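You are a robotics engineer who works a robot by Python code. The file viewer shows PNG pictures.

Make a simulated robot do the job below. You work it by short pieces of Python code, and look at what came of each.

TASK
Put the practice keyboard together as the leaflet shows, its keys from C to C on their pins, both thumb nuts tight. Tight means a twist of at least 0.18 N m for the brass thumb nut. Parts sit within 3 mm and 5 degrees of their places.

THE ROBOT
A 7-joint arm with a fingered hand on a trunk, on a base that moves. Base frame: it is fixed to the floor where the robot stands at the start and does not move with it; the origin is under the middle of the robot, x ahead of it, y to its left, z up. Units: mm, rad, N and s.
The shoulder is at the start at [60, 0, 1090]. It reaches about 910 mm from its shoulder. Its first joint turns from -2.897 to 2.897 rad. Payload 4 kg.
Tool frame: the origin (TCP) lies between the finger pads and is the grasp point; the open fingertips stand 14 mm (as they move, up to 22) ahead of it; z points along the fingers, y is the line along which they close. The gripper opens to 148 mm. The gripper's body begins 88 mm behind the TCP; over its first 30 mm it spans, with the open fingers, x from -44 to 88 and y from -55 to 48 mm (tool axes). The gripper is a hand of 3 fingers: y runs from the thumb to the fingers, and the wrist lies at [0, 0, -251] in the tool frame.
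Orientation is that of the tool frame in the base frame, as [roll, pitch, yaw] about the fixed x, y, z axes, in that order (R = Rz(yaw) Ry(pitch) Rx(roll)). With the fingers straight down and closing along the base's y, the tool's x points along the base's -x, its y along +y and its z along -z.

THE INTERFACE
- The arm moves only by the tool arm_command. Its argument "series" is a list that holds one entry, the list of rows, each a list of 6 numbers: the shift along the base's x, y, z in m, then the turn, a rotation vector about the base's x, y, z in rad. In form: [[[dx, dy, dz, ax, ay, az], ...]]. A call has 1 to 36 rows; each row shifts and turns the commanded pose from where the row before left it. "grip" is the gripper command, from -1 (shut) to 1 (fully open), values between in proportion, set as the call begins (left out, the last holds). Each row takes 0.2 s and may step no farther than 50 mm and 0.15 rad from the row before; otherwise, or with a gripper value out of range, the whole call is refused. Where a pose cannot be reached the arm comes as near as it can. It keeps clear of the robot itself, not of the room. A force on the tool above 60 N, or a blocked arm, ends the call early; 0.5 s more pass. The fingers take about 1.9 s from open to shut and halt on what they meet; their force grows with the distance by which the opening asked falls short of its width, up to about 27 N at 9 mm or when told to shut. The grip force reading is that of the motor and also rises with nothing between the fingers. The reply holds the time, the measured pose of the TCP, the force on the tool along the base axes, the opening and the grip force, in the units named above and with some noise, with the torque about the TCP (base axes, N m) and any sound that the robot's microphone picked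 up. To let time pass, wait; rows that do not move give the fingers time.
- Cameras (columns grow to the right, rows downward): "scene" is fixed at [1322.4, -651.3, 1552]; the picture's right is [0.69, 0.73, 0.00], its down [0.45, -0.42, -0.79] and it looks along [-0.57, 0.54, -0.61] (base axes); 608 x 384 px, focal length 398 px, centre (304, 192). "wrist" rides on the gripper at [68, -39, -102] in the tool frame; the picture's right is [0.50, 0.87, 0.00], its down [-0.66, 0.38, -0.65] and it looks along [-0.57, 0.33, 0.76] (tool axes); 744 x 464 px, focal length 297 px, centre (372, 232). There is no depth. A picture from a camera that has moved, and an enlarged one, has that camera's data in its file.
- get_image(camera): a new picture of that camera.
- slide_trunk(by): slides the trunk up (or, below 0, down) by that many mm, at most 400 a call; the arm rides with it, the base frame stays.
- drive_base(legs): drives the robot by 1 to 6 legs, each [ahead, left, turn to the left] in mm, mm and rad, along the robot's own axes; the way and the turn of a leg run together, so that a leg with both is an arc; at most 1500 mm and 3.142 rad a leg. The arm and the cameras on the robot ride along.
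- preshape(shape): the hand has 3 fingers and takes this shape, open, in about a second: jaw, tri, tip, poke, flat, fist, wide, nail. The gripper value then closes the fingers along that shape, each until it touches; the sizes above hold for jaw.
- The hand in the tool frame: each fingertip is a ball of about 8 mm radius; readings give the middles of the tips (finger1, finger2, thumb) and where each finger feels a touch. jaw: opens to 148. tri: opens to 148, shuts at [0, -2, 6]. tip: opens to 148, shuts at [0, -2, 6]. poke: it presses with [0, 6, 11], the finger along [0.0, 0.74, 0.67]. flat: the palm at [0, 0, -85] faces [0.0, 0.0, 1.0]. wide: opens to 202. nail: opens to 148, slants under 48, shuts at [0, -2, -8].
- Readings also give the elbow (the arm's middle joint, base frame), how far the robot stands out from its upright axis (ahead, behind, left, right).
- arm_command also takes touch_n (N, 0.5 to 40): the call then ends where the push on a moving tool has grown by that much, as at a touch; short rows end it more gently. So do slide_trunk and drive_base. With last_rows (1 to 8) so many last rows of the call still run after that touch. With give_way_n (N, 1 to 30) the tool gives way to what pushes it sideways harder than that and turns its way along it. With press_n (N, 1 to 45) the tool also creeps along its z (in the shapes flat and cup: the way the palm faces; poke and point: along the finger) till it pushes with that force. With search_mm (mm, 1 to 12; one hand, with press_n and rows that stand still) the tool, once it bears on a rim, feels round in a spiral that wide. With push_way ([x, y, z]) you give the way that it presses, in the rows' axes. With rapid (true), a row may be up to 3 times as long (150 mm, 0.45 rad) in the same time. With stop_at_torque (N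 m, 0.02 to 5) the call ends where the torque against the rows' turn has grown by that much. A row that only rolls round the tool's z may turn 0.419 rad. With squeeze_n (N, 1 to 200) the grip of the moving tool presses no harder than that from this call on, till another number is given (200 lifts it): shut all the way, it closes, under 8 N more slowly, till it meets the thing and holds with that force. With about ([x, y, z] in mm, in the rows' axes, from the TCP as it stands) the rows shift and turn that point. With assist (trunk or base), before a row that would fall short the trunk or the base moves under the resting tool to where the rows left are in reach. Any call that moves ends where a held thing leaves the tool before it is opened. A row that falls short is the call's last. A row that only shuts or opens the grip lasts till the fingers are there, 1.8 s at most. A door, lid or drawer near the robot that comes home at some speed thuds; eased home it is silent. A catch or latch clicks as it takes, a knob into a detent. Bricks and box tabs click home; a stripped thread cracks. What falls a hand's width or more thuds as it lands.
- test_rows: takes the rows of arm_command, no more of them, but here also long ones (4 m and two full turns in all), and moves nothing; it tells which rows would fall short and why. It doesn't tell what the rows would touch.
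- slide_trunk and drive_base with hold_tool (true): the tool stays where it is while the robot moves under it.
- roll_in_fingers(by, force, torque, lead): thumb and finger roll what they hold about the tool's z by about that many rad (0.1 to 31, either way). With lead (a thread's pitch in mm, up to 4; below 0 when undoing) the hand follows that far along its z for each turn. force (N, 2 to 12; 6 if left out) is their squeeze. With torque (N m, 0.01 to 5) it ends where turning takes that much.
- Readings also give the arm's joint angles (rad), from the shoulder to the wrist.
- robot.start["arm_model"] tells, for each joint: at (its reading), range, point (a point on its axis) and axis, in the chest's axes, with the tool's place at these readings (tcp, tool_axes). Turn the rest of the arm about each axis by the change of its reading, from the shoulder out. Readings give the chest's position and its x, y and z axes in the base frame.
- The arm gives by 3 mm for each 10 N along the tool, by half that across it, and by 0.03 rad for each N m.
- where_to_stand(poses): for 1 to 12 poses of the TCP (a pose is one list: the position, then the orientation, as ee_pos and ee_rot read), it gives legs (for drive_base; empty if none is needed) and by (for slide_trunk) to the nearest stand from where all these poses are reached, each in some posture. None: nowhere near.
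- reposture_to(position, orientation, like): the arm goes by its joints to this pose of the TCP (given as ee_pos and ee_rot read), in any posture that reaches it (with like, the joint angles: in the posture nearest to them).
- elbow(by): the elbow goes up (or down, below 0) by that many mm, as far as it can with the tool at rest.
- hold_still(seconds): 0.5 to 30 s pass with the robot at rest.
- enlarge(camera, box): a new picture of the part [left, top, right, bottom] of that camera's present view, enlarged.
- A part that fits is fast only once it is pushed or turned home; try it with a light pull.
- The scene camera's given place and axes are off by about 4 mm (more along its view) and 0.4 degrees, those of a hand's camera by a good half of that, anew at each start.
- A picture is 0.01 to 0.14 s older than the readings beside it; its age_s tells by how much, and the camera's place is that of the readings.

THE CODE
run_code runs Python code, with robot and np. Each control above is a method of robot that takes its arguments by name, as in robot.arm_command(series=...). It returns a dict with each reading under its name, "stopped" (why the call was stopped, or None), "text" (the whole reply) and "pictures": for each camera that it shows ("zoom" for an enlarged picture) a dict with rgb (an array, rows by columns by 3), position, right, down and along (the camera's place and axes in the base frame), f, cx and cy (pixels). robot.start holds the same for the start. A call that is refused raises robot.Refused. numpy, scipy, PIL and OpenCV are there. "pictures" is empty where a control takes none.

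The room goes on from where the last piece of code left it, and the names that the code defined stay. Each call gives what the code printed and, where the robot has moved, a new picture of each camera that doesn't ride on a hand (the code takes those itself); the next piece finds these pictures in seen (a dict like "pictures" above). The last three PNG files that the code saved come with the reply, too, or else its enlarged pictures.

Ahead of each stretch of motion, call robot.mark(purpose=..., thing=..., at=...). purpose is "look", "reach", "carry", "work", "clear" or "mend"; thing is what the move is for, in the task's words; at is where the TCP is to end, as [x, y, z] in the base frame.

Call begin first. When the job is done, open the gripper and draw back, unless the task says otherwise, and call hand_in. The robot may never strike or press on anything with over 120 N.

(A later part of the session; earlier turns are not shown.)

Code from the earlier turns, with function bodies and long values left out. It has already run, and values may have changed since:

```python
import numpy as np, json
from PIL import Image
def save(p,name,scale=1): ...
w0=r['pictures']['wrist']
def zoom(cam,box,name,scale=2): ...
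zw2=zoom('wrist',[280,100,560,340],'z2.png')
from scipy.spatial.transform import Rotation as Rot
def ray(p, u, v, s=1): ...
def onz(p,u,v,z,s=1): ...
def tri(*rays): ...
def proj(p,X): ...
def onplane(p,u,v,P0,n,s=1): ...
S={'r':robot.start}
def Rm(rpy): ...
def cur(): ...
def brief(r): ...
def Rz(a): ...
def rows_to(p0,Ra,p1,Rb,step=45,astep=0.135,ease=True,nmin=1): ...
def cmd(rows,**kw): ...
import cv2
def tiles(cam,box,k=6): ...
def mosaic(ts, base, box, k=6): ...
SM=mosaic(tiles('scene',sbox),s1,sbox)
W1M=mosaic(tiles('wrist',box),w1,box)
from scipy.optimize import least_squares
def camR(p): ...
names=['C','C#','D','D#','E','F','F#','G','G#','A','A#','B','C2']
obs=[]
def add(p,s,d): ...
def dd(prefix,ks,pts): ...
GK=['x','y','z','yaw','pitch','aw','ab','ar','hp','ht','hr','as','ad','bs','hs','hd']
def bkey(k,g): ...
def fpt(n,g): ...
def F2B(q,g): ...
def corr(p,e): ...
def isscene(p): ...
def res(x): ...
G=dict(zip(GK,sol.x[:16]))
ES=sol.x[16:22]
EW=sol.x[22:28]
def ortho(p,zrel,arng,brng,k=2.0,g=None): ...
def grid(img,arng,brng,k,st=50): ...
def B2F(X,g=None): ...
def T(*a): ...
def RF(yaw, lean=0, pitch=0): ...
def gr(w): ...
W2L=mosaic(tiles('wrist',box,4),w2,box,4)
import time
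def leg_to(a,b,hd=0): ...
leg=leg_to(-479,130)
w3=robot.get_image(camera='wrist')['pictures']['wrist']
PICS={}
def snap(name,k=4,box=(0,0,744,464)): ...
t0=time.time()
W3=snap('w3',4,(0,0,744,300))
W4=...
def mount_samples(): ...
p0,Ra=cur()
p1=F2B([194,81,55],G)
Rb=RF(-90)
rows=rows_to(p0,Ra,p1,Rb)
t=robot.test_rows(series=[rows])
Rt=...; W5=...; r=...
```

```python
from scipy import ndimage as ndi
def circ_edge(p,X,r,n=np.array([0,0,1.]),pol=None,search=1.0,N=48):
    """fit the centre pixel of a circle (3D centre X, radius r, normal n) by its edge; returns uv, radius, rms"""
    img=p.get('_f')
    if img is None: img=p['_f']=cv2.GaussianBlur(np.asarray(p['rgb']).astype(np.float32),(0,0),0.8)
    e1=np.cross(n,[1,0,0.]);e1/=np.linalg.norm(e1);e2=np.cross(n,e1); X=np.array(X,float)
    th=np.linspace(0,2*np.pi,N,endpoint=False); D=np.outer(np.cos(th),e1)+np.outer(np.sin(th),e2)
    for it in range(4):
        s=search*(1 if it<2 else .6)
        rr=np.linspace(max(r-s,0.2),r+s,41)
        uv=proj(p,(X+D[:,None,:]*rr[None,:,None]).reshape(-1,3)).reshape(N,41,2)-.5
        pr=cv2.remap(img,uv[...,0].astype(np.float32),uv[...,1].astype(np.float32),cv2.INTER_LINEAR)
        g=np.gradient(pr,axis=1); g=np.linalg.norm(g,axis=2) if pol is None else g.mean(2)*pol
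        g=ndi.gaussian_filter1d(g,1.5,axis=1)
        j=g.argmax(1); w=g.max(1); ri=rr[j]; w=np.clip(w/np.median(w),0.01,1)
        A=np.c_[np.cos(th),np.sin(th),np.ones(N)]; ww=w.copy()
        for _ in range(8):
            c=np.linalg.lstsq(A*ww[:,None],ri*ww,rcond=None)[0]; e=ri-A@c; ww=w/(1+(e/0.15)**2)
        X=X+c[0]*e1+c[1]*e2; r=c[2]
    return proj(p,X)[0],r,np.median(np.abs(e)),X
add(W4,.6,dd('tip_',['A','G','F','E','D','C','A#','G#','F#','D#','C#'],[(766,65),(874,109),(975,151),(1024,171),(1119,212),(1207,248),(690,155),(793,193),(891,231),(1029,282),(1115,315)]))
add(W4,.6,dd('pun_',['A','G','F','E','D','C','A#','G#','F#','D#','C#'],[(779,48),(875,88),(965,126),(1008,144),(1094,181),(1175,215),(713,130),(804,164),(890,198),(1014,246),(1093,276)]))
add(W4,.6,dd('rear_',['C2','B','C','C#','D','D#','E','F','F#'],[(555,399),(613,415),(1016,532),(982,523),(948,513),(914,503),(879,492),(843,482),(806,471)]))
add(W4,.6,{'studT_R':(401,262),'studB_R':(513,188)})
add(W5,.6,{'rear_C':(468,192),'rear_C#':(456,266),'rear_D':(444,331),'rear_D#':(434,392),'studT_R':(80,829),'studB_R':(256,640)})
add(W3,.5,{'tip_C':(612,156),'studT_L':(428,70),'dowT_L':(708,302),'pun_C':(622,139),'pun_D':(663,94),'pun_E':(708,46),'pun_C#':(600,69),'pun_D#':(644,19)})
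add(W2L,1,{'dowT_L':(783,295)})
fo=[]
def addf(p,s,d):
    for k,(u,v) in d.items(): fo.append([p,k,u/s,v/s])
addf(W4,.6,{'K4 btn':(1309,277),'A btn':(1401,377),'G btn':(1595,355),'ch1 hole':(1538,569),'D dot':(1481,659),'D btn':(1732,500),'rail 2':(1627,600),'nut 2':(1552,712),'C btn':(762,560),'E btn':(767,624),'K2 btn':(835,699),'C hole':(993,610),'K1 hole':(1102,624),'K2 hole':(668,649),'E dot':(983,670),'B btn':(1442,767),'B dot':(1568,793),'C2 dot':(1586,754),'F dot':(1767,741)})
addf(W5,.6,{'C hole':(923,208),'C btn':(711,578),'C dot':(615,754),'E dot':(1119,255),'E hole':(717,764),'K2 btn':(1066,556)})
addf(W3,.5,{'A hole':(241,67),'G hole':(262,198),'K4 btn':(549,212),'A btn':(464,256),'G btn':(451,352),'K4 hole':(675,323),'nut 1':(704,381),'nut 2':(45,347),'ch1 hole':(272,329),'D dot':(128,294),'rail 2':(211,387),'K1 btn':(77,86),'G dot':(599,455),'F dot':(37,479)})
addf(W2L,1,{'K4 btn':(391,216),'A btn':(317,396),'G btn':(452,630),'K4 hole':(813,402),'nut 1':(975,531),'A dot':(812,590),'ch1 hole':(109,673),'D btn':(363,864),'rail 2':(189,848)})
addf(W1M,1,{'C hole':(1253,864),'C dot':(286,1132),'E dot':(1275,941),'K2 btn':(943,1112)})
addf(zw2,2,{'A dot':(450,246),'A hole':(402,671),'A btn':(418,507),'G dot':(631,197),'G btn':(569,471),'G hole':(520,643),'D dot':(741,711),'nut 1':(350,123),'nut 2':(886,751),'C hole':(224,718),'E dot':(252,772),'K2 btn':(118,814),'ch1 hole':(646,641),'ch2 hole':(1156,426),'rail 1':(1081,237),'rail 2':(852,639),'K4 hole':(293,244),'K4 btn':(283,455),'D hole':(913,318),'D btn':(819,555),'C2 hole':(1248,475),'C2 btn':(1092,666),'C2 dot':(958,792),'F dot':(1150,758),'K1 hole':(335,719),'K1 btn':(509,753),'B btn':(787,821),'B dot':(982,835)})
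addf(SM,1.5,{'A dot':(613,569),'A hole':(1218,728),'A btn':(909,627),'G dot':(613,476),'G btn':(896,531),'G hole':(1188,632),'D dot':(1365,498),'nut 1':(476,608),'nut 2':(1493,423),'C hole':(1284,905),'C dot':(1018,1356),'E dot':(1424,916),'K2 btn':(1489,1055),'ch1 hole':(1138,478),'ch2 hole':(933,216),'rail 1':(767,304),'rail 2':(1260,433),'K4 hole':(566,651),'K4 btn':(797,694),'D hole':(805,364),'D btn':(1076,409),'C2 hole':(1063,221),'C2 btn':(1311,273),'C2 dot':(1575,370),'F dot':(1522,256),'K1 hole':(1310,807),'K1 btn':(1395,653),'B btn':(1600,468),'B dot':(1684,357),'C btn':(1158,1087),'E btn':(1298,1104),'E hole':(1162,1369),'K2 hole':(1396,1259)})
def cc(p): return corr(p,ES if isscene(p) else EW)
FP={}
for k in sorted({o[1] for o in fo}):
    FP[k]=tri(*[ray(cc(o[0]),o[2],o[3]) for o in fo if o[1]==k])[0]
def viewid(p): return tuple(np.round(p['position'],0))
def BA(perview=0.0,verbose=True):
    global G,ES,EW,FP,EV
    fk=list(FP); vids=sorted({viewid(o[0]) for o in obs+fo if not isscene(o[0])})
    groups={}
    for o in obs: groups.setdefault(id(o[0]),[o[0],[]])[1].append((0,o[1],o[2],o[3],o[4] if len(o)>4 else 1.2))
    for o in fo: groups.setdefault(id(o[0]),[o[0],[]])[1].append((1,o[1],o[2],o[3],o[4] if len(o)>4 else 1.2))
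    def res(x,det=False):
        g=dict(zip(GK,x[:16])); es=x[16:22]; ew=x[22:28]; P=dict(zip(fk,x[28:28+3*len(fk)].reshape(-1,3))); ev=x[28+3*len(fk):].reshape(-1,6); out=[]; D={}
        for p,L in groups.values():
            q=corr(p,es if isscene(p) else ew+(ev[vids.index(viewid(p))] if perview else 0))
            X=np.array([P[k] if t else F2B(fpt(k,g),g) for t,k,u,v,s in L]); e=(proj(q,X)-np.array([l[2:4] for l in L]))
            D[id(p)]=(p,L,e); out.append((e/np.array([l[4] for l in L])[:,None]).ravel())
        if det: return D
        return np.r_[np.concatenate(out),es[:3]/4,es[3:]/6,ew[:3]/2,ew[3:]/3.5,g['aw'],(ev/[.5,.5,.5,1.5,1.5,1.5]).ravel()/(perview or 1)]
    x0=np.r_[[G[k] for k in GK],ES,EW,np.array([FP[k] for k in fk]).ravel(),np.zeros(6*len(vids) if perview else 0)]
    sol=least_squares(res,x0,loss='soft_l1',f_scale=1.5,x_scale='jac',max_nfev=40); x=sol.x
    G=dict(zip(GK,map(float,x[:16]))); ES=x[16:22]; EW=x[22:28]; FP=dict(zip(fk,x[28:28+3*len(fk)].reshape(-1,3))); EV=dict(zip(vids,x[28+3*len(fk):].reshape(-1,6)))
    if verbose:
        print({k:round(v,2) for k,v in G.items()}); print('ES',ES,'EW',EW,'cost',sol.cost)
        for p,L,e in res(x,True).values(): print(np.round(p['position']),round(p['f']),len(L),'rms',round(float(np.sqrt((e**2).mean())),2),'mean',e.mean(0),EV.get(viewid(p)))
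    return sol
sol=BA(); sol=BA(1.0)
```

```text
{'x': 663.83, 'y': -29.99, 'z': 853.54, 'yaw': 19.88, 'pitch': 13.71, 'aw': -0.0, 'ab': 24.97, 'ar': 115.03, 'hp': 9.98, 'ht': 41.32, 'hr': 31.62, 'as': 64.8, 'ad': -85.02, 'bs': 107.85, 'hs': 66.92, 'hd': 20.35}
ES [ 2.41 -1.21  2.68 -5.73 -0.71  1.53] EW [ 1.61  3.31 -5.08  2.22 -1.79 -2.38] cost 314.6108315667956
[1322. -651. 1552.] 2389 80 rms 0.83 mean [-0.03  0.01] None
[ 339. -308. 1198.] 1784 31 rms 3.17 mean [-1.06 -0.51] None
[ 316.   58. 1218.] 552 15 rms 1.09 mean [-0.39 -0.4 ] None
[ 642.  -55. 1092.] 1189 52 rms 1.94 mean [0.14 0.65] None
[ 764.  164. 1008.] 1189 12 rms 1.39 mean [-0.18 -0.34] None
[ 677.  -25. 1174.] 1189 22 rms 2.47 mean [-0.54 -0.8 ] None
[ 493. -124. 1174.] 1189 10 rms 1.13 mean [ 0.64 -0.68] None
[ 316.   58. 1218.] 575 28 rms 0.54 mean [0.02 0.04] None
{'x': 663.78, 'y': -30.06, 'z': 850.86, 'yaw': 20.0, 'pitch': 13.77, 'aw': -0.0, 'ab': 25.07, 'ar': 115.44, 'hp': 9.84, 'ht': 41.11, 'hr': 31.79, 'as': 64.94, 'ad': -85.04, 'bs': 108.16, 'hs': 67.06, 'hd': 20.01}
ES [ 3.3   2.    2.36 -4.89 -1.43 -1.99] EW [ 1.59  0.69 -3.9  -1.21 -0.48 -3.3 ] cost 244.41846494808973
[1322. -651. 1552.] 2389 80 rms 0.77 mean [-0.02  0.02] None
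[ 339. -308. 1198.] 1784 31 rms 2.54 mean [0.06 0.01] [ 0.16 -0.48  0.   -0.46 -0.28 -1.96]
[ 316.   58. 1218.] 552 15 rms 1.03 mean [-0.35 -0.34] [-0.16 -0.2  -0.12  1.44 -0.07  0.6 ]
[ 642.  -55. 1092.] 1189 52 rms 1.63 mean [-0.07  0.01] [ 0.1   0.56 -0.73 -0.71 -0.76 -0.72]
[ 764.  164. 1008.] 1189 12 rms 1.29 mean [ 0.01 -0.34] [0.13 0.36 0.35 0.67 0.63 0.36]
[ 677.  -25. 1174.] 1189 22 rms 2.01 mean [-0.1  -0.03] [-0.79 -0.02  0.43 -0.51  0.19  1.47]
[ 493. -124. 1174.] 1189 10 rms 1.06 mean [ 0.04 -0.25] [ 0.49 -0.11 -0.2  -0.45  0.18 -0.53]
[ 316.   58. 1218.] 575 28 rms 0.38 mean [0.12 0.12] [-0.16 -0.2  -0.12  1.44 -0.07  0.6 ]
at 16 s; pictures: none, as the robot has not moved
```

```python
def showres(ps):
    for p in ps:
        q=corr(p,ES if isscene(p) else EW+EV.get(viewid(p),0))
        print(np.round(p['position']))
        print('; '.join('%s %s'%(o[1],np.round(proj(q,F2B(fpt(o[1],G),G))[0]-o[2:4],1)) for o in obs if o[0] is p))
        print('; '.join('%s %s'%(o[1],np.round(proj(q,FP[o[1]])[0]-o[2:4],1)) for o in fo if o[0] is p))
showres([W1M,W4,W3])
def crop(p,uv,h=60,z=3,marks=()):
    x0,y0=int(round(uv[0]))-h,int(round(uv[1]))-h
    im=Image.fromarray(np.asarray(p['rgb']).astype(np.uint8)).crop((x0,y0,x0+2*h,y0+2*h)).resize((int(2*h*z),int(2*h*z)),Image.BICUBIC); im=np.array(im)
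    for m,c in marks: cv2.drawMarker(im,(int(round((m[0]-x0)*z-.5)),int(round((m[1]-y0)*z-.5))),c,cv2.MARKER_CROSS,9,1)
    return im
Image.fromarray(W4['rgb'][0:620,900:2100]).resize((1800,930),Image.LANCZOS).save('a.png')
```

```text
[ 339. -308. 1198.]
pun_C [-5.6  1.4]; pun_D [-0.4  0.5]; pun_E [ 3.2 -2.1]; pun_F [ 4.1 -1.6]; pun_G [ 0.5 -0.6]; pun_C# [-1.9  0.7]; pun_D# [ 2.6 -0.2]; pun_F# [-1.5 -0.2]; tip_C [-4.8  1.3]; tip_D [-0.1 -0.6]; tip_E [ 4.4 -1.5]; tip_F [ 4.7 -0.6]; tip_G [-0.3  0.1]; tip_C# [-2.1  1.5]; tip_D# [ 3.8 -0.7]; tip_F# [2.3 0.3]; rear_C [-4.1  1.2]; rear_C# [-0.9  0.2]; rear_D [ 1.7 -0.4]; rear_D# [ 3.6 -0.7]; rear_E [ 4.5 -0.6]; rear_F [ 4.6 -1. ]; rear_F# [ 4.6 -2. ]; dowT_R [-3.9  3.5]; dowB_R [-5.7 -0.3]; studB_L [-6.4  1.5]; studB_R [-3.2 -0.5]
C hole [-0.1  0.5]; C dot [-0.9 -0.1]; E dot [-0.2 -0. ]; K2 btn [-0.6  1.6]
[ 642.  -55. 1092.]
tip_A [-3.9 -1.9]; tip_G [-0.4  0.9]; tip_F [2.4 1.9]; tip_E [2.1 2.3]; tip_D [-1.4 -1.8]; tip_C [-2.8 -1.5]; tip_A# [-2.7 -1.8]; tip_G# [1. 1.]; tip_F# [ 2.  -0.3]; tip_D# [-0.   0.8]; tip_C# [-2.4 -1. ]; pun_A [0.8 0.2]; pun_G [1.7 1.4]; pun_F [3.1 1.9]; pun_E [3.8 2.4]; pun_D [-1.1 -0.8]; pun_C [-5.2 -2.3]; pun_A# [-1.8 -2.1]; pun_G# [1.2 1.3]; pun_F# [3.8 1.2]; pun_D# [1.4 0.5]; pun_C# [-3.  -0.1]; rear_C2 [-3.4 -1.3]; rear_B [-3.7 -0. ]; rear_C [-1.4  0.4]; rear_C# [ 0.9 -0.4]; rear_D [1.9 0.1]; rear_D# [1.6 0.3]; rear_E [1.7 1.8]; rear_F [2.1 1.1]; rear_F# [2.8 1.8]; studT_R [-2.  -0.7]; studB_R [-3.4 -0. ]
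K4 btn [-0.1  0.7]; A btn [-0.1 -1.2]; G btn [-1.2 -0.7]; ch1 hole [-0.6 -0.4]; D dot [-0.6  0.4]; D btn [ 0.3 -0.4]; rail 2 [ 0.9 -0.1]; nut 2 [0.2 0.6]; C btn [ 0.2 -1.1]; E btn [-0.2 -0.4]; K2 btn [ 0.7 -1. ]; C hole [ 0.6 -0.9]; K1 hole [-0.1 -0.2]; K2 hole [-0.2 -0.6]; E dot [ 0.5 -0.7]; B btn [-0.   0.1]; B dot [0.  0.5]; C2 dot [0.3 0.3]; F dot [0.1 0.1]
[ 677.  -25. 1174.]
tip_C [-0.4  0.5]; studT_L [-1.5 -3. ]; dowT_L [ 6.4 -2.8]; pun_C [ 1.4 -0.2]; pun_D [-0.2  2.4]; pun_E [-2.5  3.2]; pun_C# [2.  0.6]; pun_D# [-1.8  0.5]
A hole [ 0.3 -0.3]; G hole [ 0.4 -0.5]; K4 btn [ 0.7 -0.7]; A btn [-8.2 -0.1]; G btn [-1.   2.3]; K4 hole [-0.9 -0.5]; nut 1 [1.4 0.1]; nut 2 [ 0.2 -0.1]; ch1 hole [0.3 0.2]; D dot [0.1 0.9]; rail 2 [ 0.3 -2.5]; K1 btn [ 0.  -0.2]; G dot [0.8 0.1]; F dot [-0.1 -0.4]
at 16 s; pictures: a.png
```

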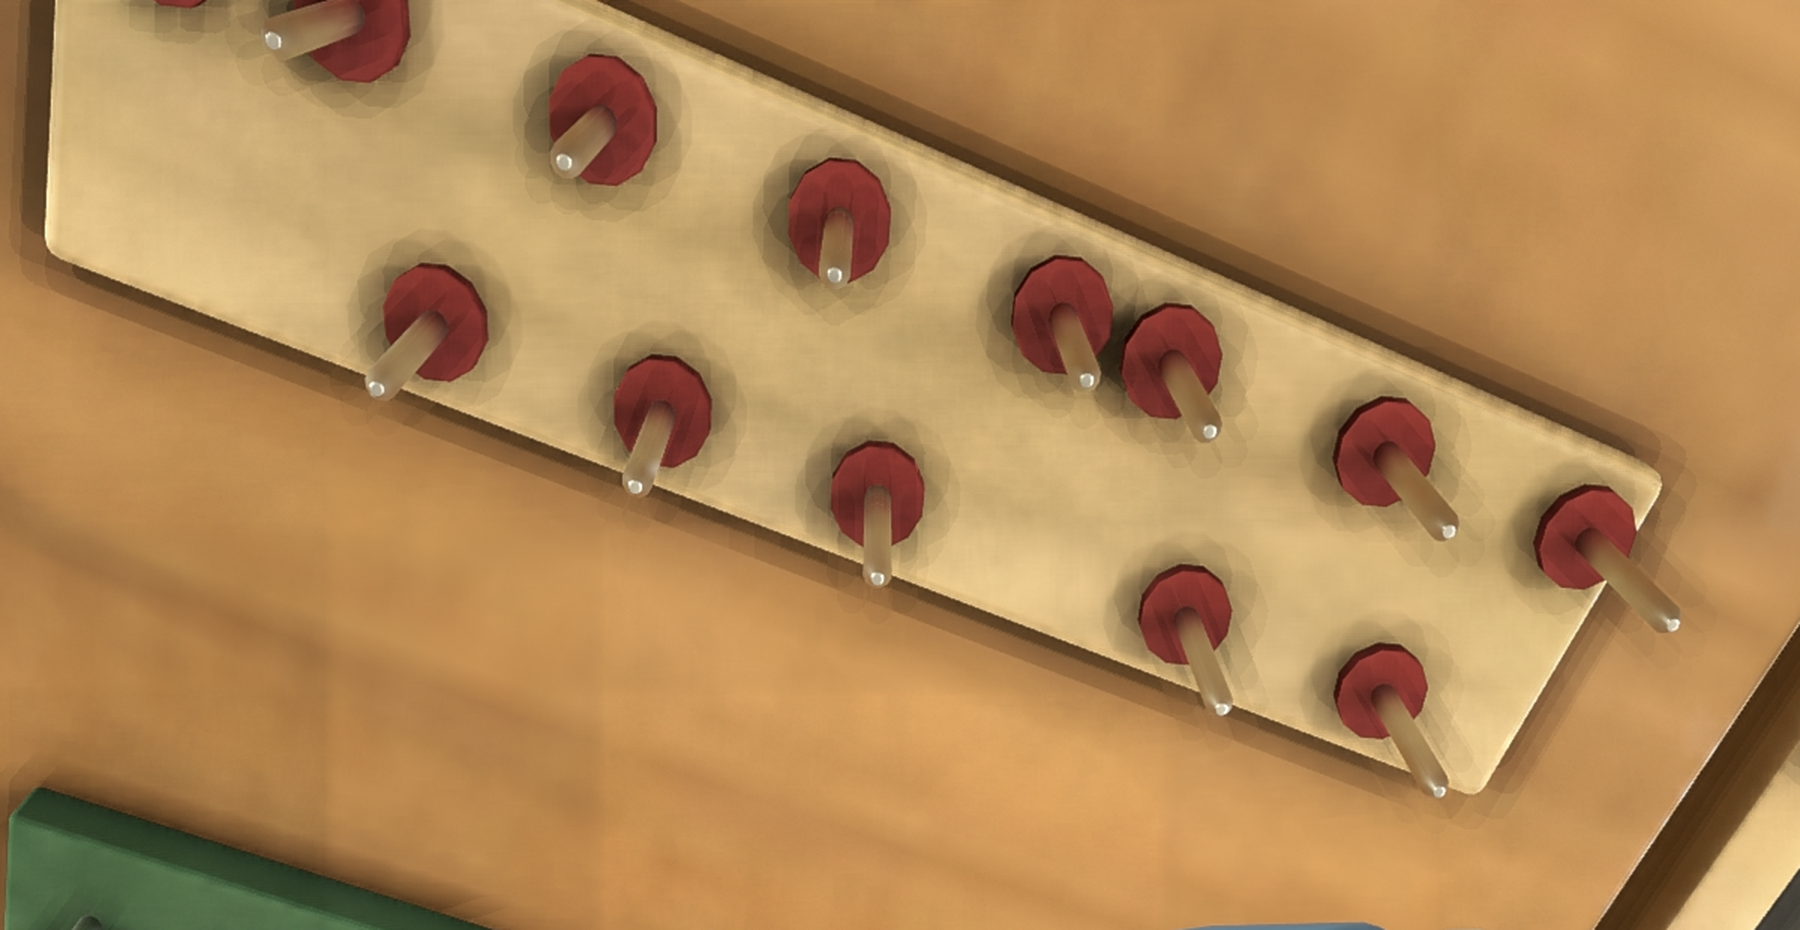

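```python
def bkey(k,g):
    i=names.index(k); Wd=g['pitch']*12/7
    if i<5: return 4*Wd-(i+.5)*3*Wd/5
    if i<12: return Wd-(i-5+.5)*4*Wd/7
    return -3.5*Wd
obs=[list(o) for o in obs if not (o[0] is W4 and o[1].startswith('tip_'))]
for k,(u,v) in dd('tip_',['B','A','G','F','E','D','C','A#','G#','F#','D#','C#'],[(273,41),(563,161),(834,274),(1087,380),(1210,431),(1449,531),(1672,625),(376,389),(635,486),(877,578),(1222,709),(1439,791)]).items():
    obs.append([W4,k,900+(u+.5)/1.5,(v+.5)/1.5,0.6])
sol=BA(1.0,False)
def cv(p): return corr(p,ES if isscene(p) else EW+EV.get(viewid(p),0))
RAD={}
for o in fo:
    p,k=o[:2]; q=cv(p); q['_f']=p.setdefault('_f',cv2.GaussianBlur(np.asarray(p['rgb']).astype(np.float32),(0,0),0.8))
    X=onz(q,o[2],o[3],FP[k][2]); ty=k.split()[1]
    r0={'dot':7.5,'btn':2.3,'hole':2.1}.get(ty,3.0)
    if k[:2]=='ch': r0=3.4
    uv,r,e,_=circ_edge(q,X,r0,pol=None if ty=='dot' else 1,search=1.3)
    RAD.setdefault((ty if k[:2] not in('ch','nu','ra') else k[:2]),[]).append(round(r,2))
    mmpx=np.linalg.norm(X-q['position'])/q['f']
    if e<0.12 and np.linalg.norm(uv-o[2:4])<6: o[2:]=[uv[0],uv[1],0.5]
    else: print('skip',k,np.round(p['position']),round(e,2),uv-o[2:4]); o[2:]=[o[2],o[3],2.5]
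print({k:(np.median(v),np.std(v)) for k,v in RAD.items()})
sol=BA(); sol=BA(1.0)
```

```text
skip A btn [ 677.  -25. 1174.] 0.04 [-9.76  0.86]
skip A hole [ 316.   58. 1218.] 0.21 [0.93 0.17]
skip A btn [ 316.   58. 1218.] 0.28 [0.21 0.35]
skip G btn [ 316.   58. 1218.] 0.15 [0.1  0.33]
skip G hole [ 316.   58. 1218.] 0.38 [0.16 0.49]
skip D dot [ 316.   58. 1218.] 0.37 [0.11 0.19]
skip nut 2 [ 316.   58. 1218.] 0.4 [0.11 0.86]
skip C hole [ 316.   58. 1218.] 0.48 [0.51 0.48]
skip E dot [ 316.   58. 1218.] 0.54 [-0.12 -0.02]
skip K2 btn [ 316.   58. 1218.] 0.22 [0.21 0.4 ]
skip ch1 hole [ 316.   58. 1218.] 0.32 [0.08 0.2 ]
skip ch2 hole [ 316.   58. 1218.] 0.22 [0.2  0.16]
skip rail 1 [ 316.   58. 1218.] 0.17 [-0.01  0.68]
skip rail 2 [ 316.   58. 1218.] 0.31 [0.37 0.16]
skip K4 hole [ 316.   58. 1218.] 0.13 [0.43 0.33]
skip K4 btn [ 316.   58. 1218.] 0.16 [0.14 0.32]
skip D hole [ 316.   58. 1218.] 0.17 [0.62 0.32]
skip D btn [ 316.   58. 1218.] 0.17 [0.05 0.57]
skip C2 hole [ 316.   58. 1218.] 0.18 [0.41 0.27]
skip C2 btn [ 316.   58. 1218.] 0.33 [0.24 0.38]
skip C2 dot [ 316.   58. 1218.] 0.58 [-0.03  0.02]
skip F dot [ 316.   58. 1218.] 0.55 [-0.1   0.44]
skip K1 hole [ 316.   58. 1218.] 0.49 [0.48 0.39]
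skip K1 btn [ 316.   58. 1218.] 0.29 [0.33 0.26]
skip B btn [ 316.   58. 1218.] 0.46 [0.48 0.3 ]
skip B dot [ 316.   58. 1218.] 0.35 [0.45 0.19]
skip A dot [1322. -651. 1552.] 0.14 [-0.2   0.22]
skip G dot [1322. -651. 1552.] 0.14 [0.11 0.11]
skip G btn [1322. -651. 1552.] 0.13 [ 0.27 -0.38]
skip D dot [1322. -651. 1552.] 0.13 [0.32 0.48]
skip nut 1 [1322. -651. 1552.] 0.27 [0.38 0.12]
skip C hole [1322. -651. 1552.] 0.12 [ 0.31 -0.23]
skip ch1 hole [1322. -651. 1552.] 0.13 [ 0.58 -0.2 ]
skip ch2 hole [1322. -651. 1552.] 0.18 [0.14 0.37]
skip C2 hole [1322. -651. 1552.] 0.15 [ 0.82 -0.1 ]
skip C2 btn [1322. -651. 1552.] 0.15 [0.16 0.05]
skip C2 dot [1322. -651. 1552.] 0.2 [0.37 0.12]
skip B btn [1322. -651. 1552.] 0.14 [-0.08  0.42]
skip B dot [1322. -651. 1552.] 0.15 [0.1  0.26]
{'btn': (np.float64(2.73), np.float64(0.2712382665190354)), 'ch': (np.float64(3.7), np.float64(0.2395062949196168)), 'dot': (np.float64(7.4399999999999995), np.float64(0.15511146420084693)), 'ra': (np.float64(3.83), np.float64(0.21516960562234022)), 'nu': (np.float64(3.24), np.float64(0.2793295544692684)), 'hole': (np.float64(2.4000000000000004), np.float64(0.22546237828885918))}
{'x': 663.52, 'y': -29.16, 'z': 851.24, 'yaw': 19.85, 'pitch': 13.7, 'aw': 0.0, 'ab': 24.97, 'ar': 114.76, 'hp': 9.98, 'ht': 41.5, 'hr': 31.72, 'as': 64.88, 'ad': -84.68, 'bs': 108.34, 'hs': 66.66, 'hd': 19.38}
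ES [ 2.3  -0.16  5.84 -6.27 -0.57 -0.28] EW [ 1.14  1.45 -3.29  2.22 -0.56 -2.86] cost 221.1701108250375
[1322. -651. 1552.] 2389 80 rms 0.7 mean [0.03 0.18] None
[ 339. -308. 1198.] 1784 31 rms 1.32 mean [-0.51 -0.55] None
[ 316.   58. 1218.] 552 15 rms 0.6 mean [-0.21 -0.05] None
[ 642.  -55. 1092.] 1189 53 rms 1.34 mean [0.36 0.96] None
[ 764.  164. 1008.] 1189 12 rms 0.94 mean [-0.34  0.16] None
[ 677.  -25. 1174.] 1189 22 rms 2.26 mean [-0.85 -0.12] None
[ 493. -124. 1174.] 1189 10 rms 0.28 mean [ 0.22 -0.07] None
[ 316.   58. 1218.] 575 28 rms 0.49 mean [-0.11  0.1 ] None
{'x': 663.66, 'y': -28.9, 'z': 850.11, 'yaw': 19.87, 'pitch': 13.73, 'aw': 0.0, 'ab': 25.04, 'ar': 114.87, 'hp': 9.92, 'ht': 41.4, 'hr': 31.93, 'as': 64.92, 'ad': -84.78, 'bs': 108.47, 'hs': 66.87, 'hd': 19.39}
ES [ 1.31  1.85  6.3  -5.27  0.69 -3.21] EW [ 1.21  0.35 -2.82 -0.08 -0.39 -2.6 ] cost 109.71680112070013
[1322. -651. 1552.] 2389 80 rms 0.61 mean [-0.01  0.17] None
[ 339. -308. 1198.] 1784 31 rms 1.02 mean [-0.02 -0.08] [ 0.05 -0.15 -0.04  0.87  0.31 -1.14]
[ 316.   58. 1218.] 552 15 rms 0.51 mean [-0.11 -0.11] [ 0.02 -0.1   0.05  0.1   0.15  0.91]
[ 642.  -55. 1092.] 1189 53 rms 0.99 mean [0.18 0.43] [-0.21  0.01 -0.21 -1.82  1.01 -0.2 ]
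[ 764.  164. 1008.] 1189 12 rms 0.92 mean [-0.13  0.04] [ 0.25  0.31 -0.07  1.33  0.79 -0.11]
[ 677.  -25. 1174.] 1189 22 rms 1.92 mean [-0.56  0.35] [-0.34 -0.05  0.46  0.34 -1.86  0.53]
[ 493. -124. 1174.] 1189 10 rms 0.3 mean [-0.08 -0.06] [ 0.3   0.02 -0.27 -1.09 -0.8  -0.46]
[ 316.   58. 1218.] 575 28 rms 0.26 mean [0.12 0.11] [ 0.02 -0.1   0.05  0.1   0.15  0.91]
at 16 s; pictures: none, as the robot has not moved
```

```python
fo=[o for o in fo if not(o[0] is W3 and o[1]=='A btn')]
obs=[o for o in obs if not(o[0] is W3 and o[1]=='dowT_L')]
sol=BA(1.0,False)
for k in FP: print(k,B2F(FP[k]),end='; ')
def planeview(p,O,ex,ey,xr,yr,k=8,st=10,gridon=True):
    """picture of the plane O+x*ex+y*ey (base frame); x to the right, y up"""
    xx=np.arange(xr[0],xr[1],1/k)+.5/k; yy=np.arange(yr[1],yr[0],-1/k)-.5/k
    Xg,Yg=np.meshgrid(xx,yy); X=O+np.outer(Xg.ravel(),ex)+np.outer(Yg.ravel(),ey)
    uv=proj(p,X)-.5
    img=cv2.remap(np.asarray(p['rgb']).astype(np.uint8),uv[:,0].reshape(Xg.shape).astype(np.float32),uv[:,1].reshape(Xg.shape).astype(np.float32),cv2.INTER_CUBIC)
    if gridon:
        for x in range(int(np.ceil(xr[0]/st))*st,int(xr[1])+1,st):
            u=int(round((x-xr[0])*k-.5)); cv2.line(img,(u,0),(u,8),(0,255,255),1); cv2.putText(img,str(x),(u-10,20),0,.4,(0,255,255),1)
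            for y in range(int(np.ceil(yr[0]/st))*st,int(yr[1])+1,st):
                v=int(round((yr[1]-y)*k-.5)); cv2.drawMarker(img,(u,v),(0,255,255),cv2.MARKER_CROSS,3)
        for y in range(int(np.ceil(yr[0]/st))*st,int(yr[1])+1,st):
            v=int(round((yr[1]-y)*k-.5)); cv2.putText(img,str(y),(2,v+4),0,.4,(0,255,255),1)
    return img
ez=np.array([0,0,1.])
def keyframe(btn,hole):
    ex=hole-btn; ex[2]=0; ex/=np.linalg.norm(ex); O=btn.copy(); O[2]=hole[2]; return O,ex,np.cross(ez,ex)
ims=[]
O,ex,ey=keyframe(FP['C btn'],FP['C hole'])
for p in (W5,SM): ims.append(planeview(cv(p),O,ex,ey,(-145,145),(-25,20),6))
ims.append(planeview(cv(SM),O-ey*6.55,ex,ez,(-145,145),(-28,15),6))
O,ex,ey=keyframe(FP['A btn'],FP['A hole'])
for p in (W2L,W4): ims.append(planeview(cv(p),O,ex,ey,(-145,145),(-20,20),6))
ims.append(planeview(cv(SM),O-ey*6.2,ex,ez,(-145,145),(-28,15),6))
Image.fromarray(np.vstack(ims)).save('a.png')
```

```text
A btn [ 19.66 198.62   6.37]; A dot [-97.54 197.31  -1.67]; A hole [134.78 201.51  -2.85]; B btn [208.98 418.99   6.54]; B dot [214.13 536.44  -2.01]; C btn [184.9    0.07   6.5 ]; C dot [ 187.48 -117.02   -2.09]; C hole [187.07 115.32  -2.59]; C2 btn [ 61.67 521.97   6.45]; C2 dot [177.91 506.17  -1.99]; C2 hole [-52.47 536.47  -2.31]; D btn [ 16.14 371.67   6.44]; D dot [133.37 371.74  -2.09]; D hole [-98.7  371.3   -2.45]; E btn [224.75  11.71   6.33]; E dot [229.24 129.03  -2.04]; E hole [ 224.89 -103.58   -2.71]; F dot [132.08 593.53  -2.11]; G btn [-10.51 256.7    6.55]; G dot [-127.5   256.97   -1.8 ]; G hole [104.68 254.98  -2.8 ]; K1 btn [177.82 260.95   6.41]; K1 hole [177.59 170.72  -2.68]; K2 btn [269.14  59.47   6.36]; K2 hole [269.16 -30.76  -2.59]; K4 btn [  1.84 142.3    6.37]; K4 hole [-88.26 142.32  -2.56]; ch1 hole [ 64.61 305.19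  23.52]; ch2 hole [-84.92 466.12  23.63]; nut 1 [-133.61  158.96   -7.32]; nut 2 [158.63 459.58  -7.52]; rail 1 [-138.22  421.11   -8.8 ]; rail 2 [ 78.93 412.55  -8.65];
at 16 s; pictures: a.png
```

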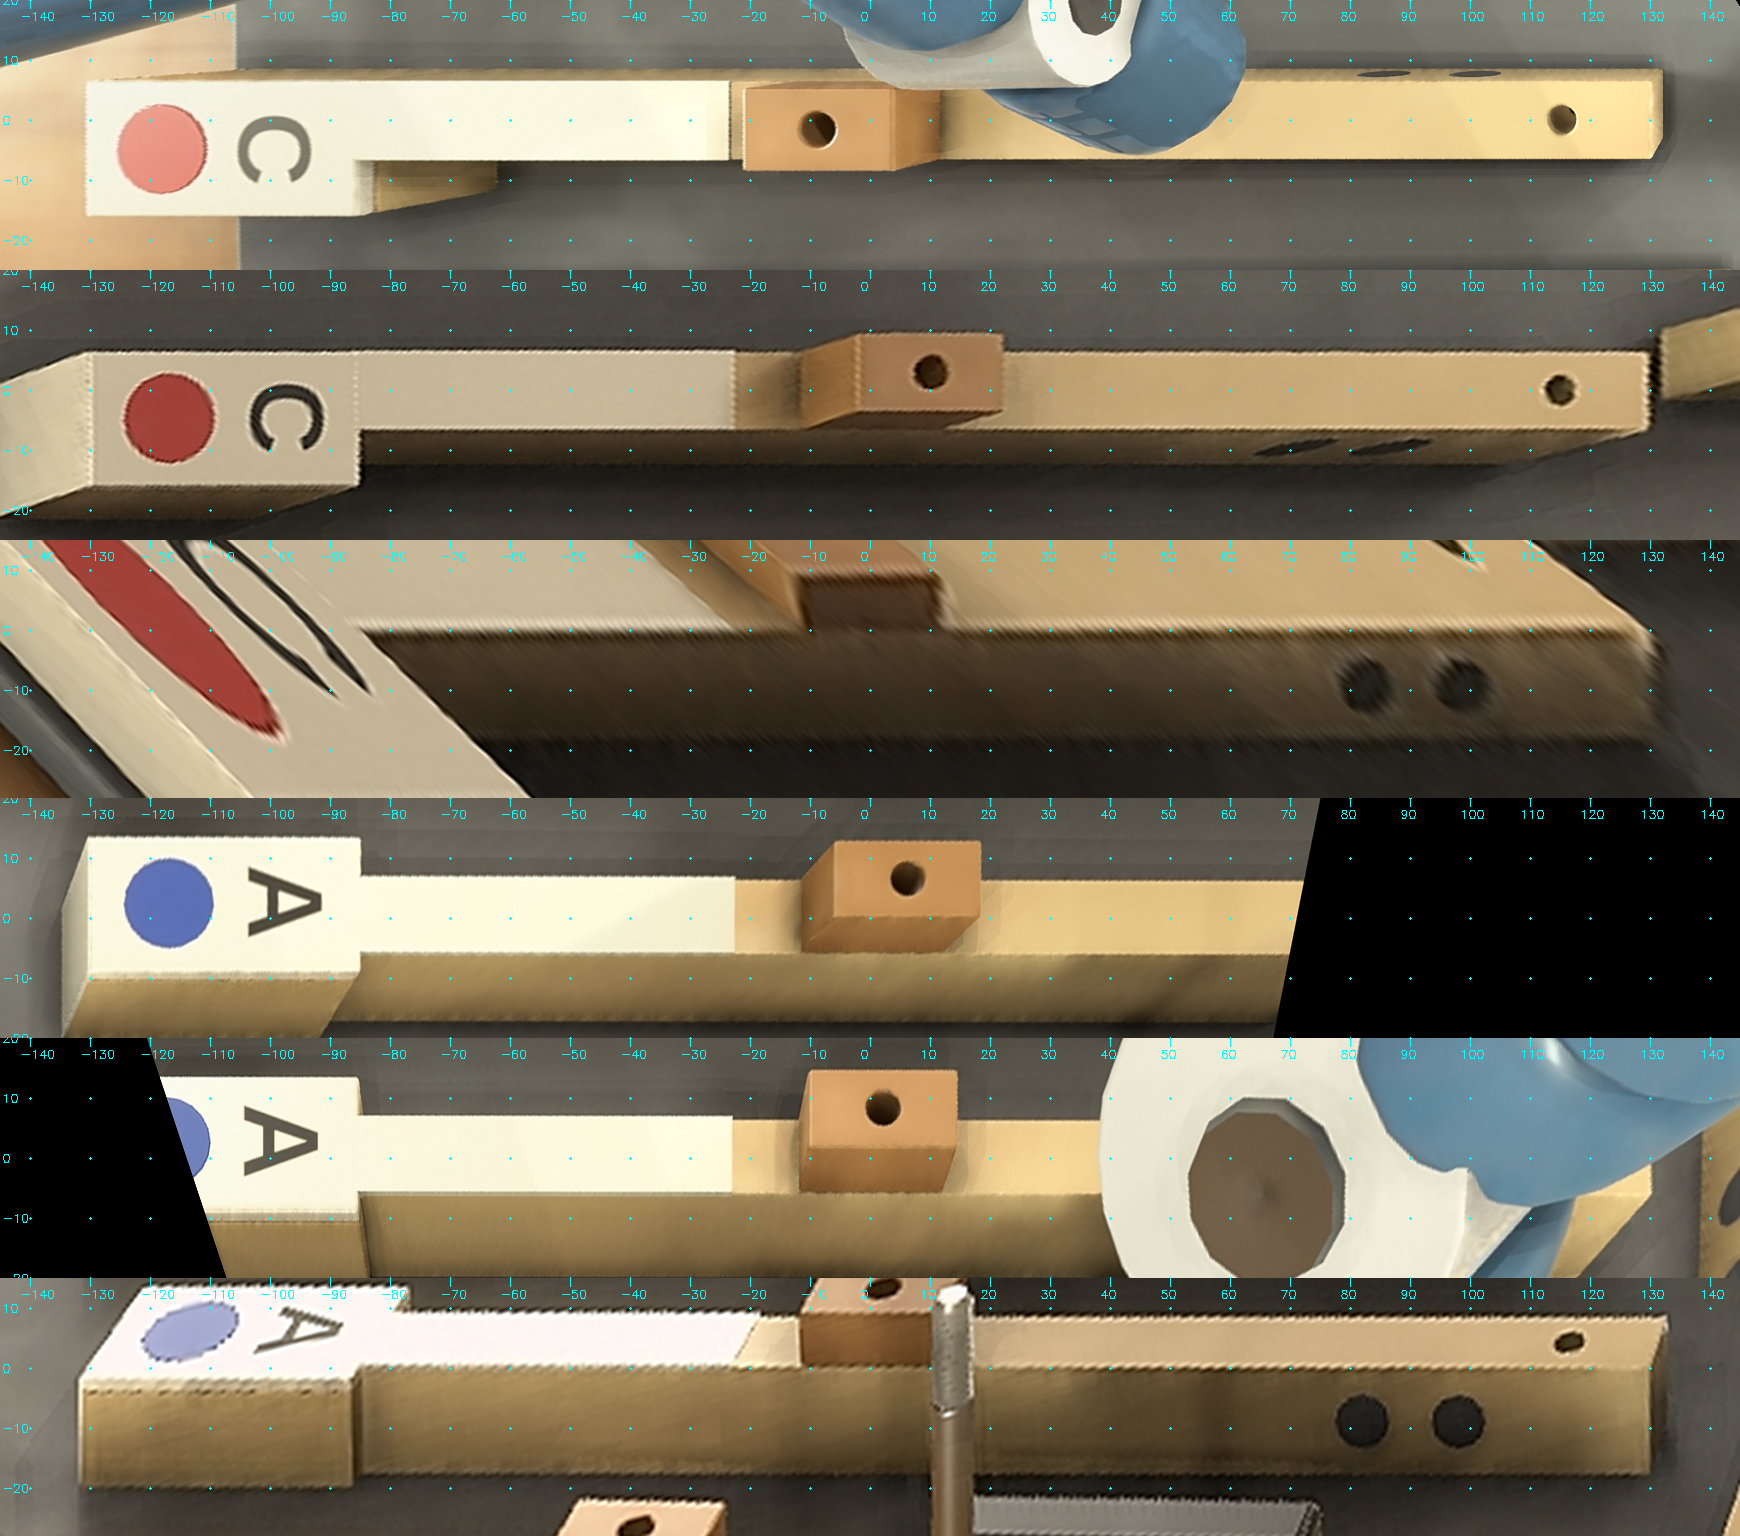

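```python
MP,MQ,sd=mount_samples(); print(MP,sd)
def toolpose(q):
    """tool pose from a corrected camera q"""
    Rc=camR(q)@Rot.from_rotvec(EW[3:]/1000).as_matrix().T; pc=np.array(q['position'])-Rc@EW[:3]
    Rt=Rc@MQ.T; return pc-Rt@MP,Rt
def Rtool(ex,ezt=-ez):
    ezt=ezt/np.linalg.norm(ezt); ex=ex-ezt*(ex@ezt); ex=ex/np.linalg.norm(ex); return np.c_[ex,np.cross(ezt,ex),ezt]
p0,Ra=toolpose(cv(W5)); print(p0,cur()[0])
O,ex,ey=keyframe(FP['C btn'],FP['C hole'])
Rb=Rtool(ex); p1=O+ex*80+Rb[:,1]*5.2+ez*(6-4.5)
print(B2F(p1))
rows=rows_to(p0,Ra,p1,Rb,step=18)
robot.mark(purpose='reach',thing='low C key',at=list(p1))
r=cmd(rows); print(p1)
if not r['stopped'] and np.linalg.norm(r['wrist_force'])<2.5:
    W6=snap('w6',2); 
    r=cmd([[0]*6],grip=-1,squeeze_n=12); print(r['text'])
    W7=snap('w7',4); save(W7,'w7.png',0.6); save(W6,'w6.png')
```

```text
[  67.89  -39.16 -103.22] [0.71 0.91 0.16]
[823.83 113.9  904.95] [822.5 112.4 904.8]
[191.61  79.96  -1.09]
t 17.6 pos [815.9, 110.7, 847.5] rot [-3.14, 0.0, 1.902] F [-0.2, 0.8, 1.4] M [0.03, 0.02, -0.04] w 36.5 gf 0.0 stop None
[816.68 111.41 849.05]
t 18.9 pos [816.1, 110.9, 847.8] rot [-3.14, 0.0, 1.902] F [-0.1, -1.5, -0.4] M [-0.02, 0.01, -0.04] w 16.9 gf 11.6 stop None
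t: 18.9
ee_pos: [816.1, 110.9, 847.8]
ee_rot: [-3.14, 0.0, 1.902]
wrist_force: [-0.1, -1.5, -0.4]
mean force: [-0.01, 0.14, 0.01]
moment: [-0.02, 0.01, -0.04]
width: 16.9
gripper_force: 11.6
shape: jaw
fingertips: [[9.9, 7.5, 5.1], [-12.0, 7.2, 5.0], [-0.5, -19.0, 5.8]]
touch: [[10.2, -0.3, 6.0], [-12.7, 0.0, 4.2], [0.0, -13.4, 5.7]]
joint angles: [0.291, 1.105, 0.476, 1.023, -0.473, 1.115, 0.171]
elbow: [540.2, -21.0, 1214.7]
joints allow a turn about the tool's z of: [3.316, -3.316]
trunk travel left (down, up): [-525.0, 65.0]
robot x, y, heading: [171.0, -78.2, 0.344]
stands out: [718.0, 321.0, 334.0, 321.0]
chest position: [171.6, -73.3, 1090.2]
chest axes: [[0.9416, 0.3368, -0.0001], [-0.3368, 0.9416, -0.0001], [0.0001, 0.0001, 1.0]]
at 19 s; pictures: scene, w7.png, w6.png
```

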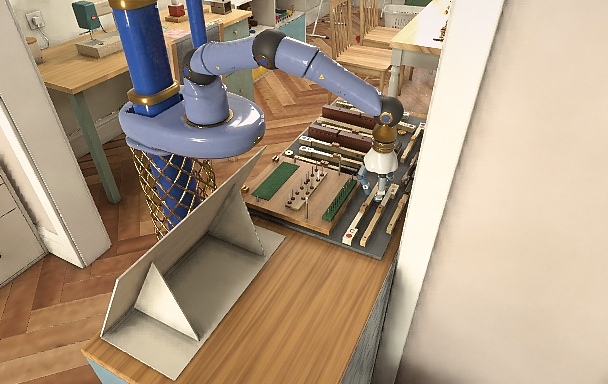

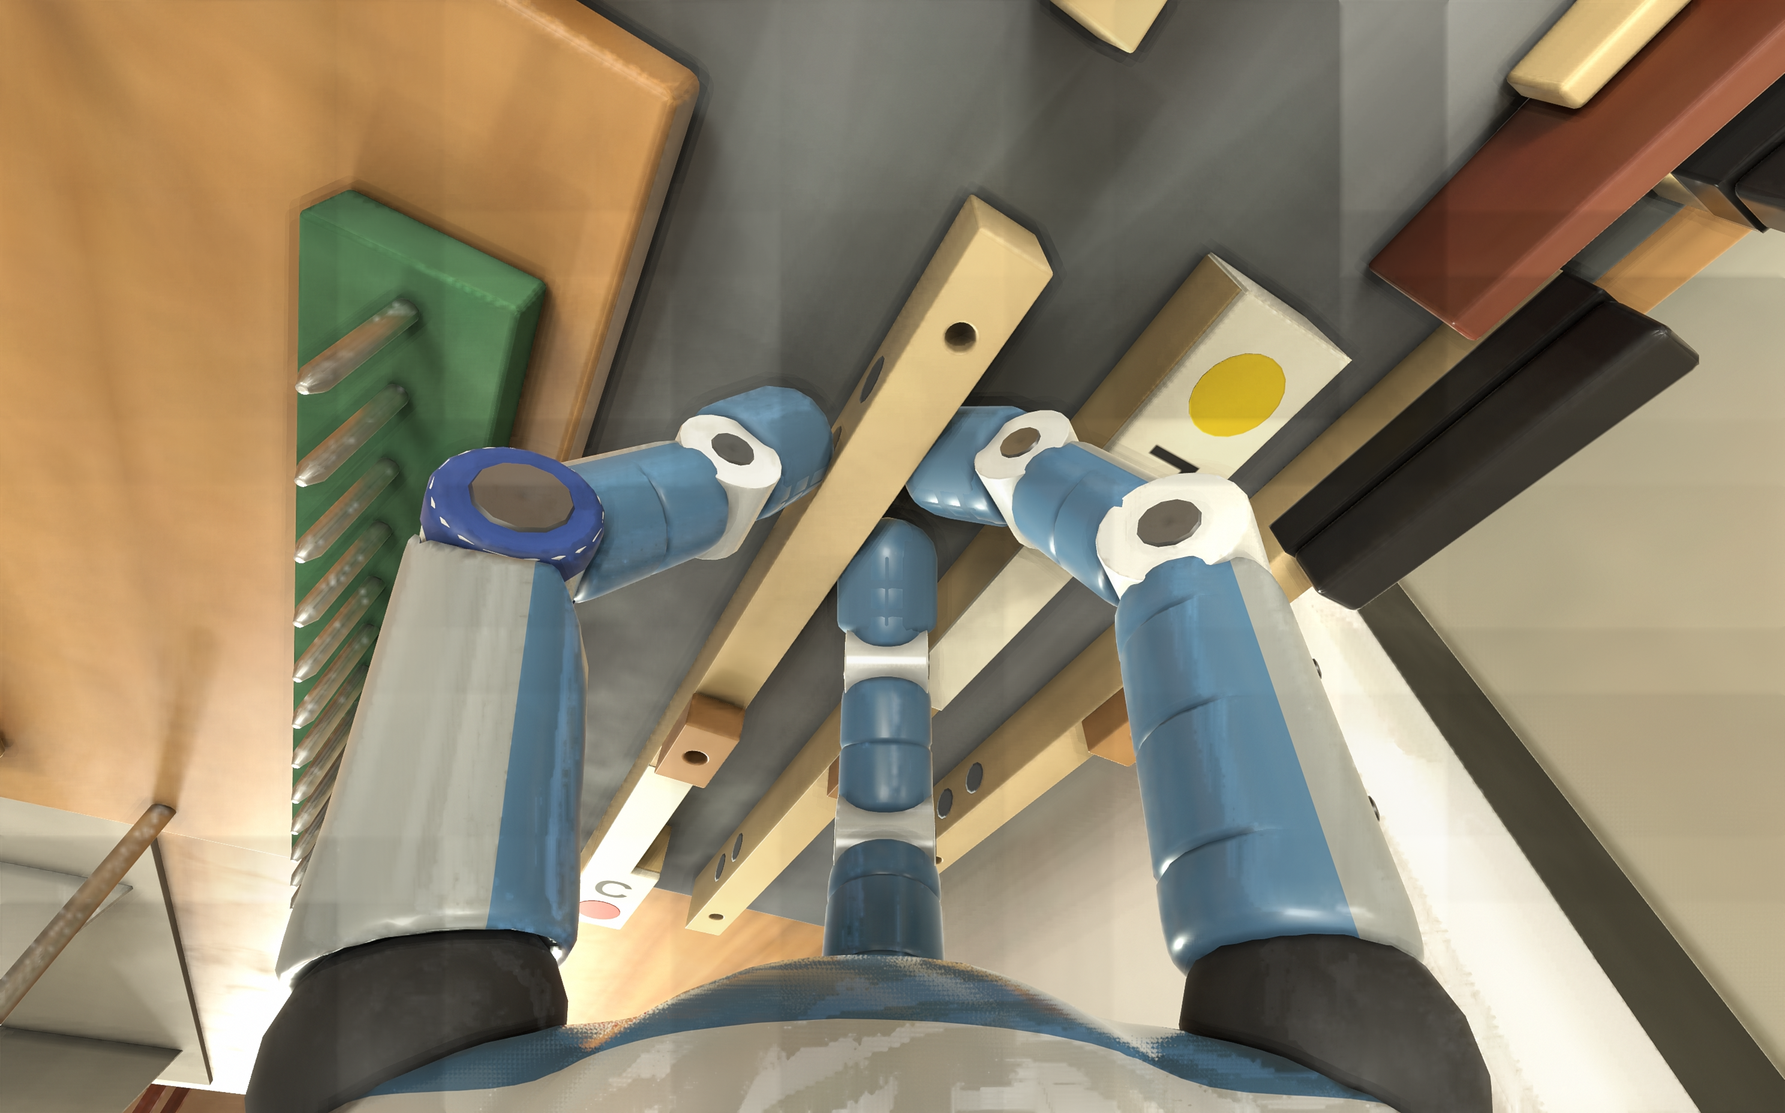

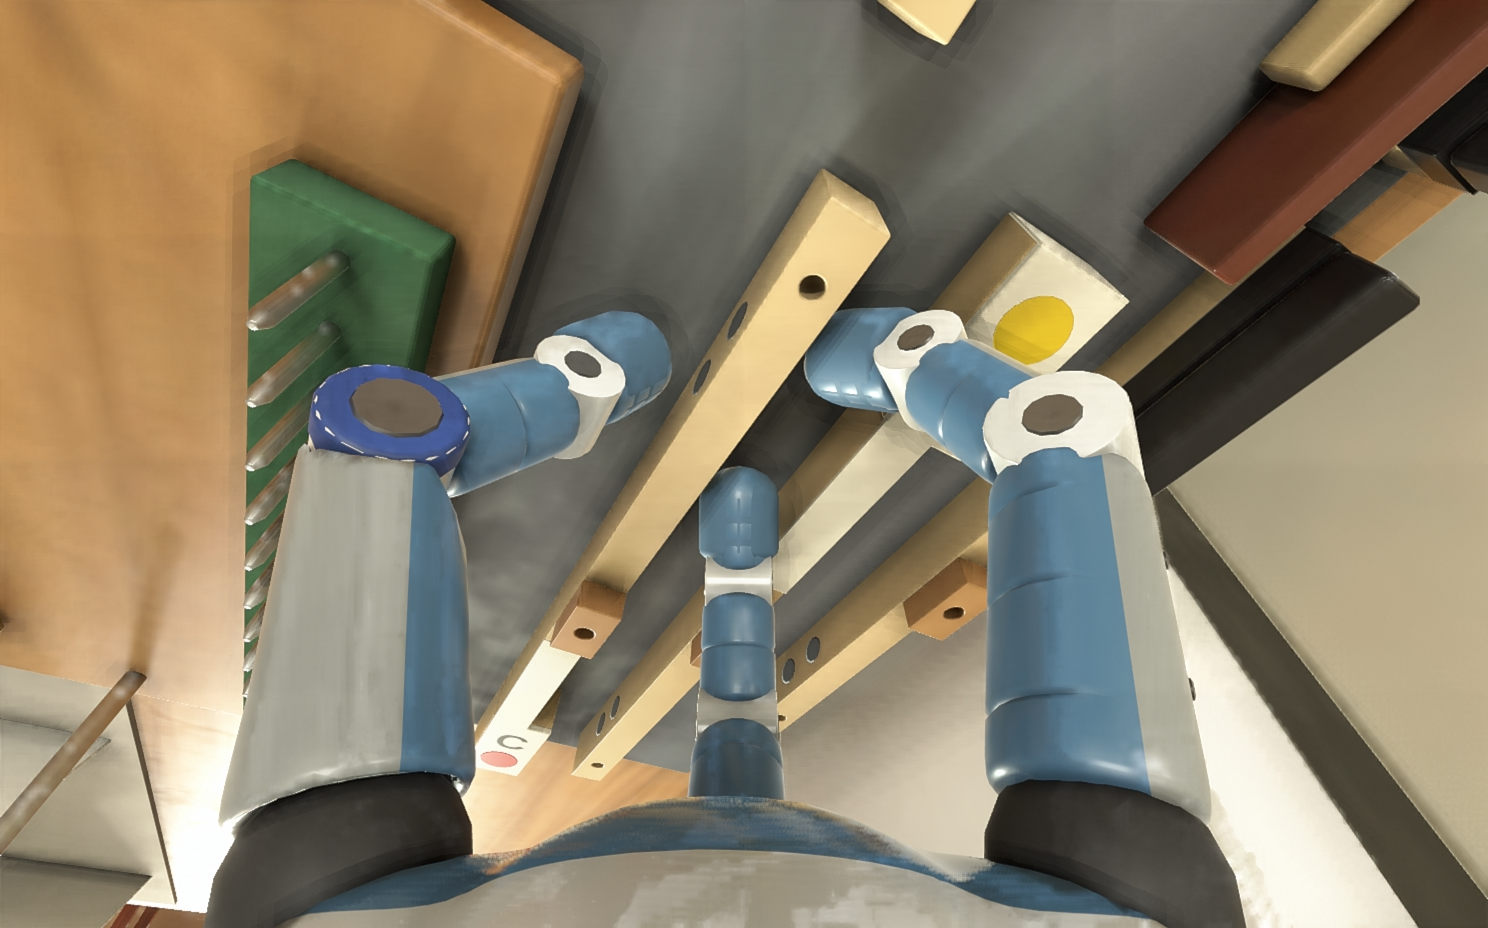

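```python
for k,v in dict(pitch=13.7083,ab=25,ar=115,hp=10,ht=41.5,hr=32,ad=-85).items(): G[k]=v
G['as']=65
EA=Rz(G['yaw'])[:,0]; EB=Rz(G['yaw'])[:,1]
def fview(p,z,ar,br,k=6): return planeview(cv(p),F2B([0,0,z],G),-EB,EA,(-br[1],-br[0]),ar,k)
ims=[fview(W4,8,(-20,50),(-135,135)),fview(W4,10,(90,145),(-135,135)),fview(W5,10,(90,145),(-135,135)),fview(SM,10,(90,145),(-135,135))]
Image.fromarray(np.vstack(ims)).save('a.png')
ims=[fview(W3,2,(-160,-50),(-135,135)),fview(W1M,2,(-160,-50),(-135,135))]
Image.fromarray(np.vstack(ims)).save('b.png')
```

```text
at 19 s; pictures: a.png, b.png
```

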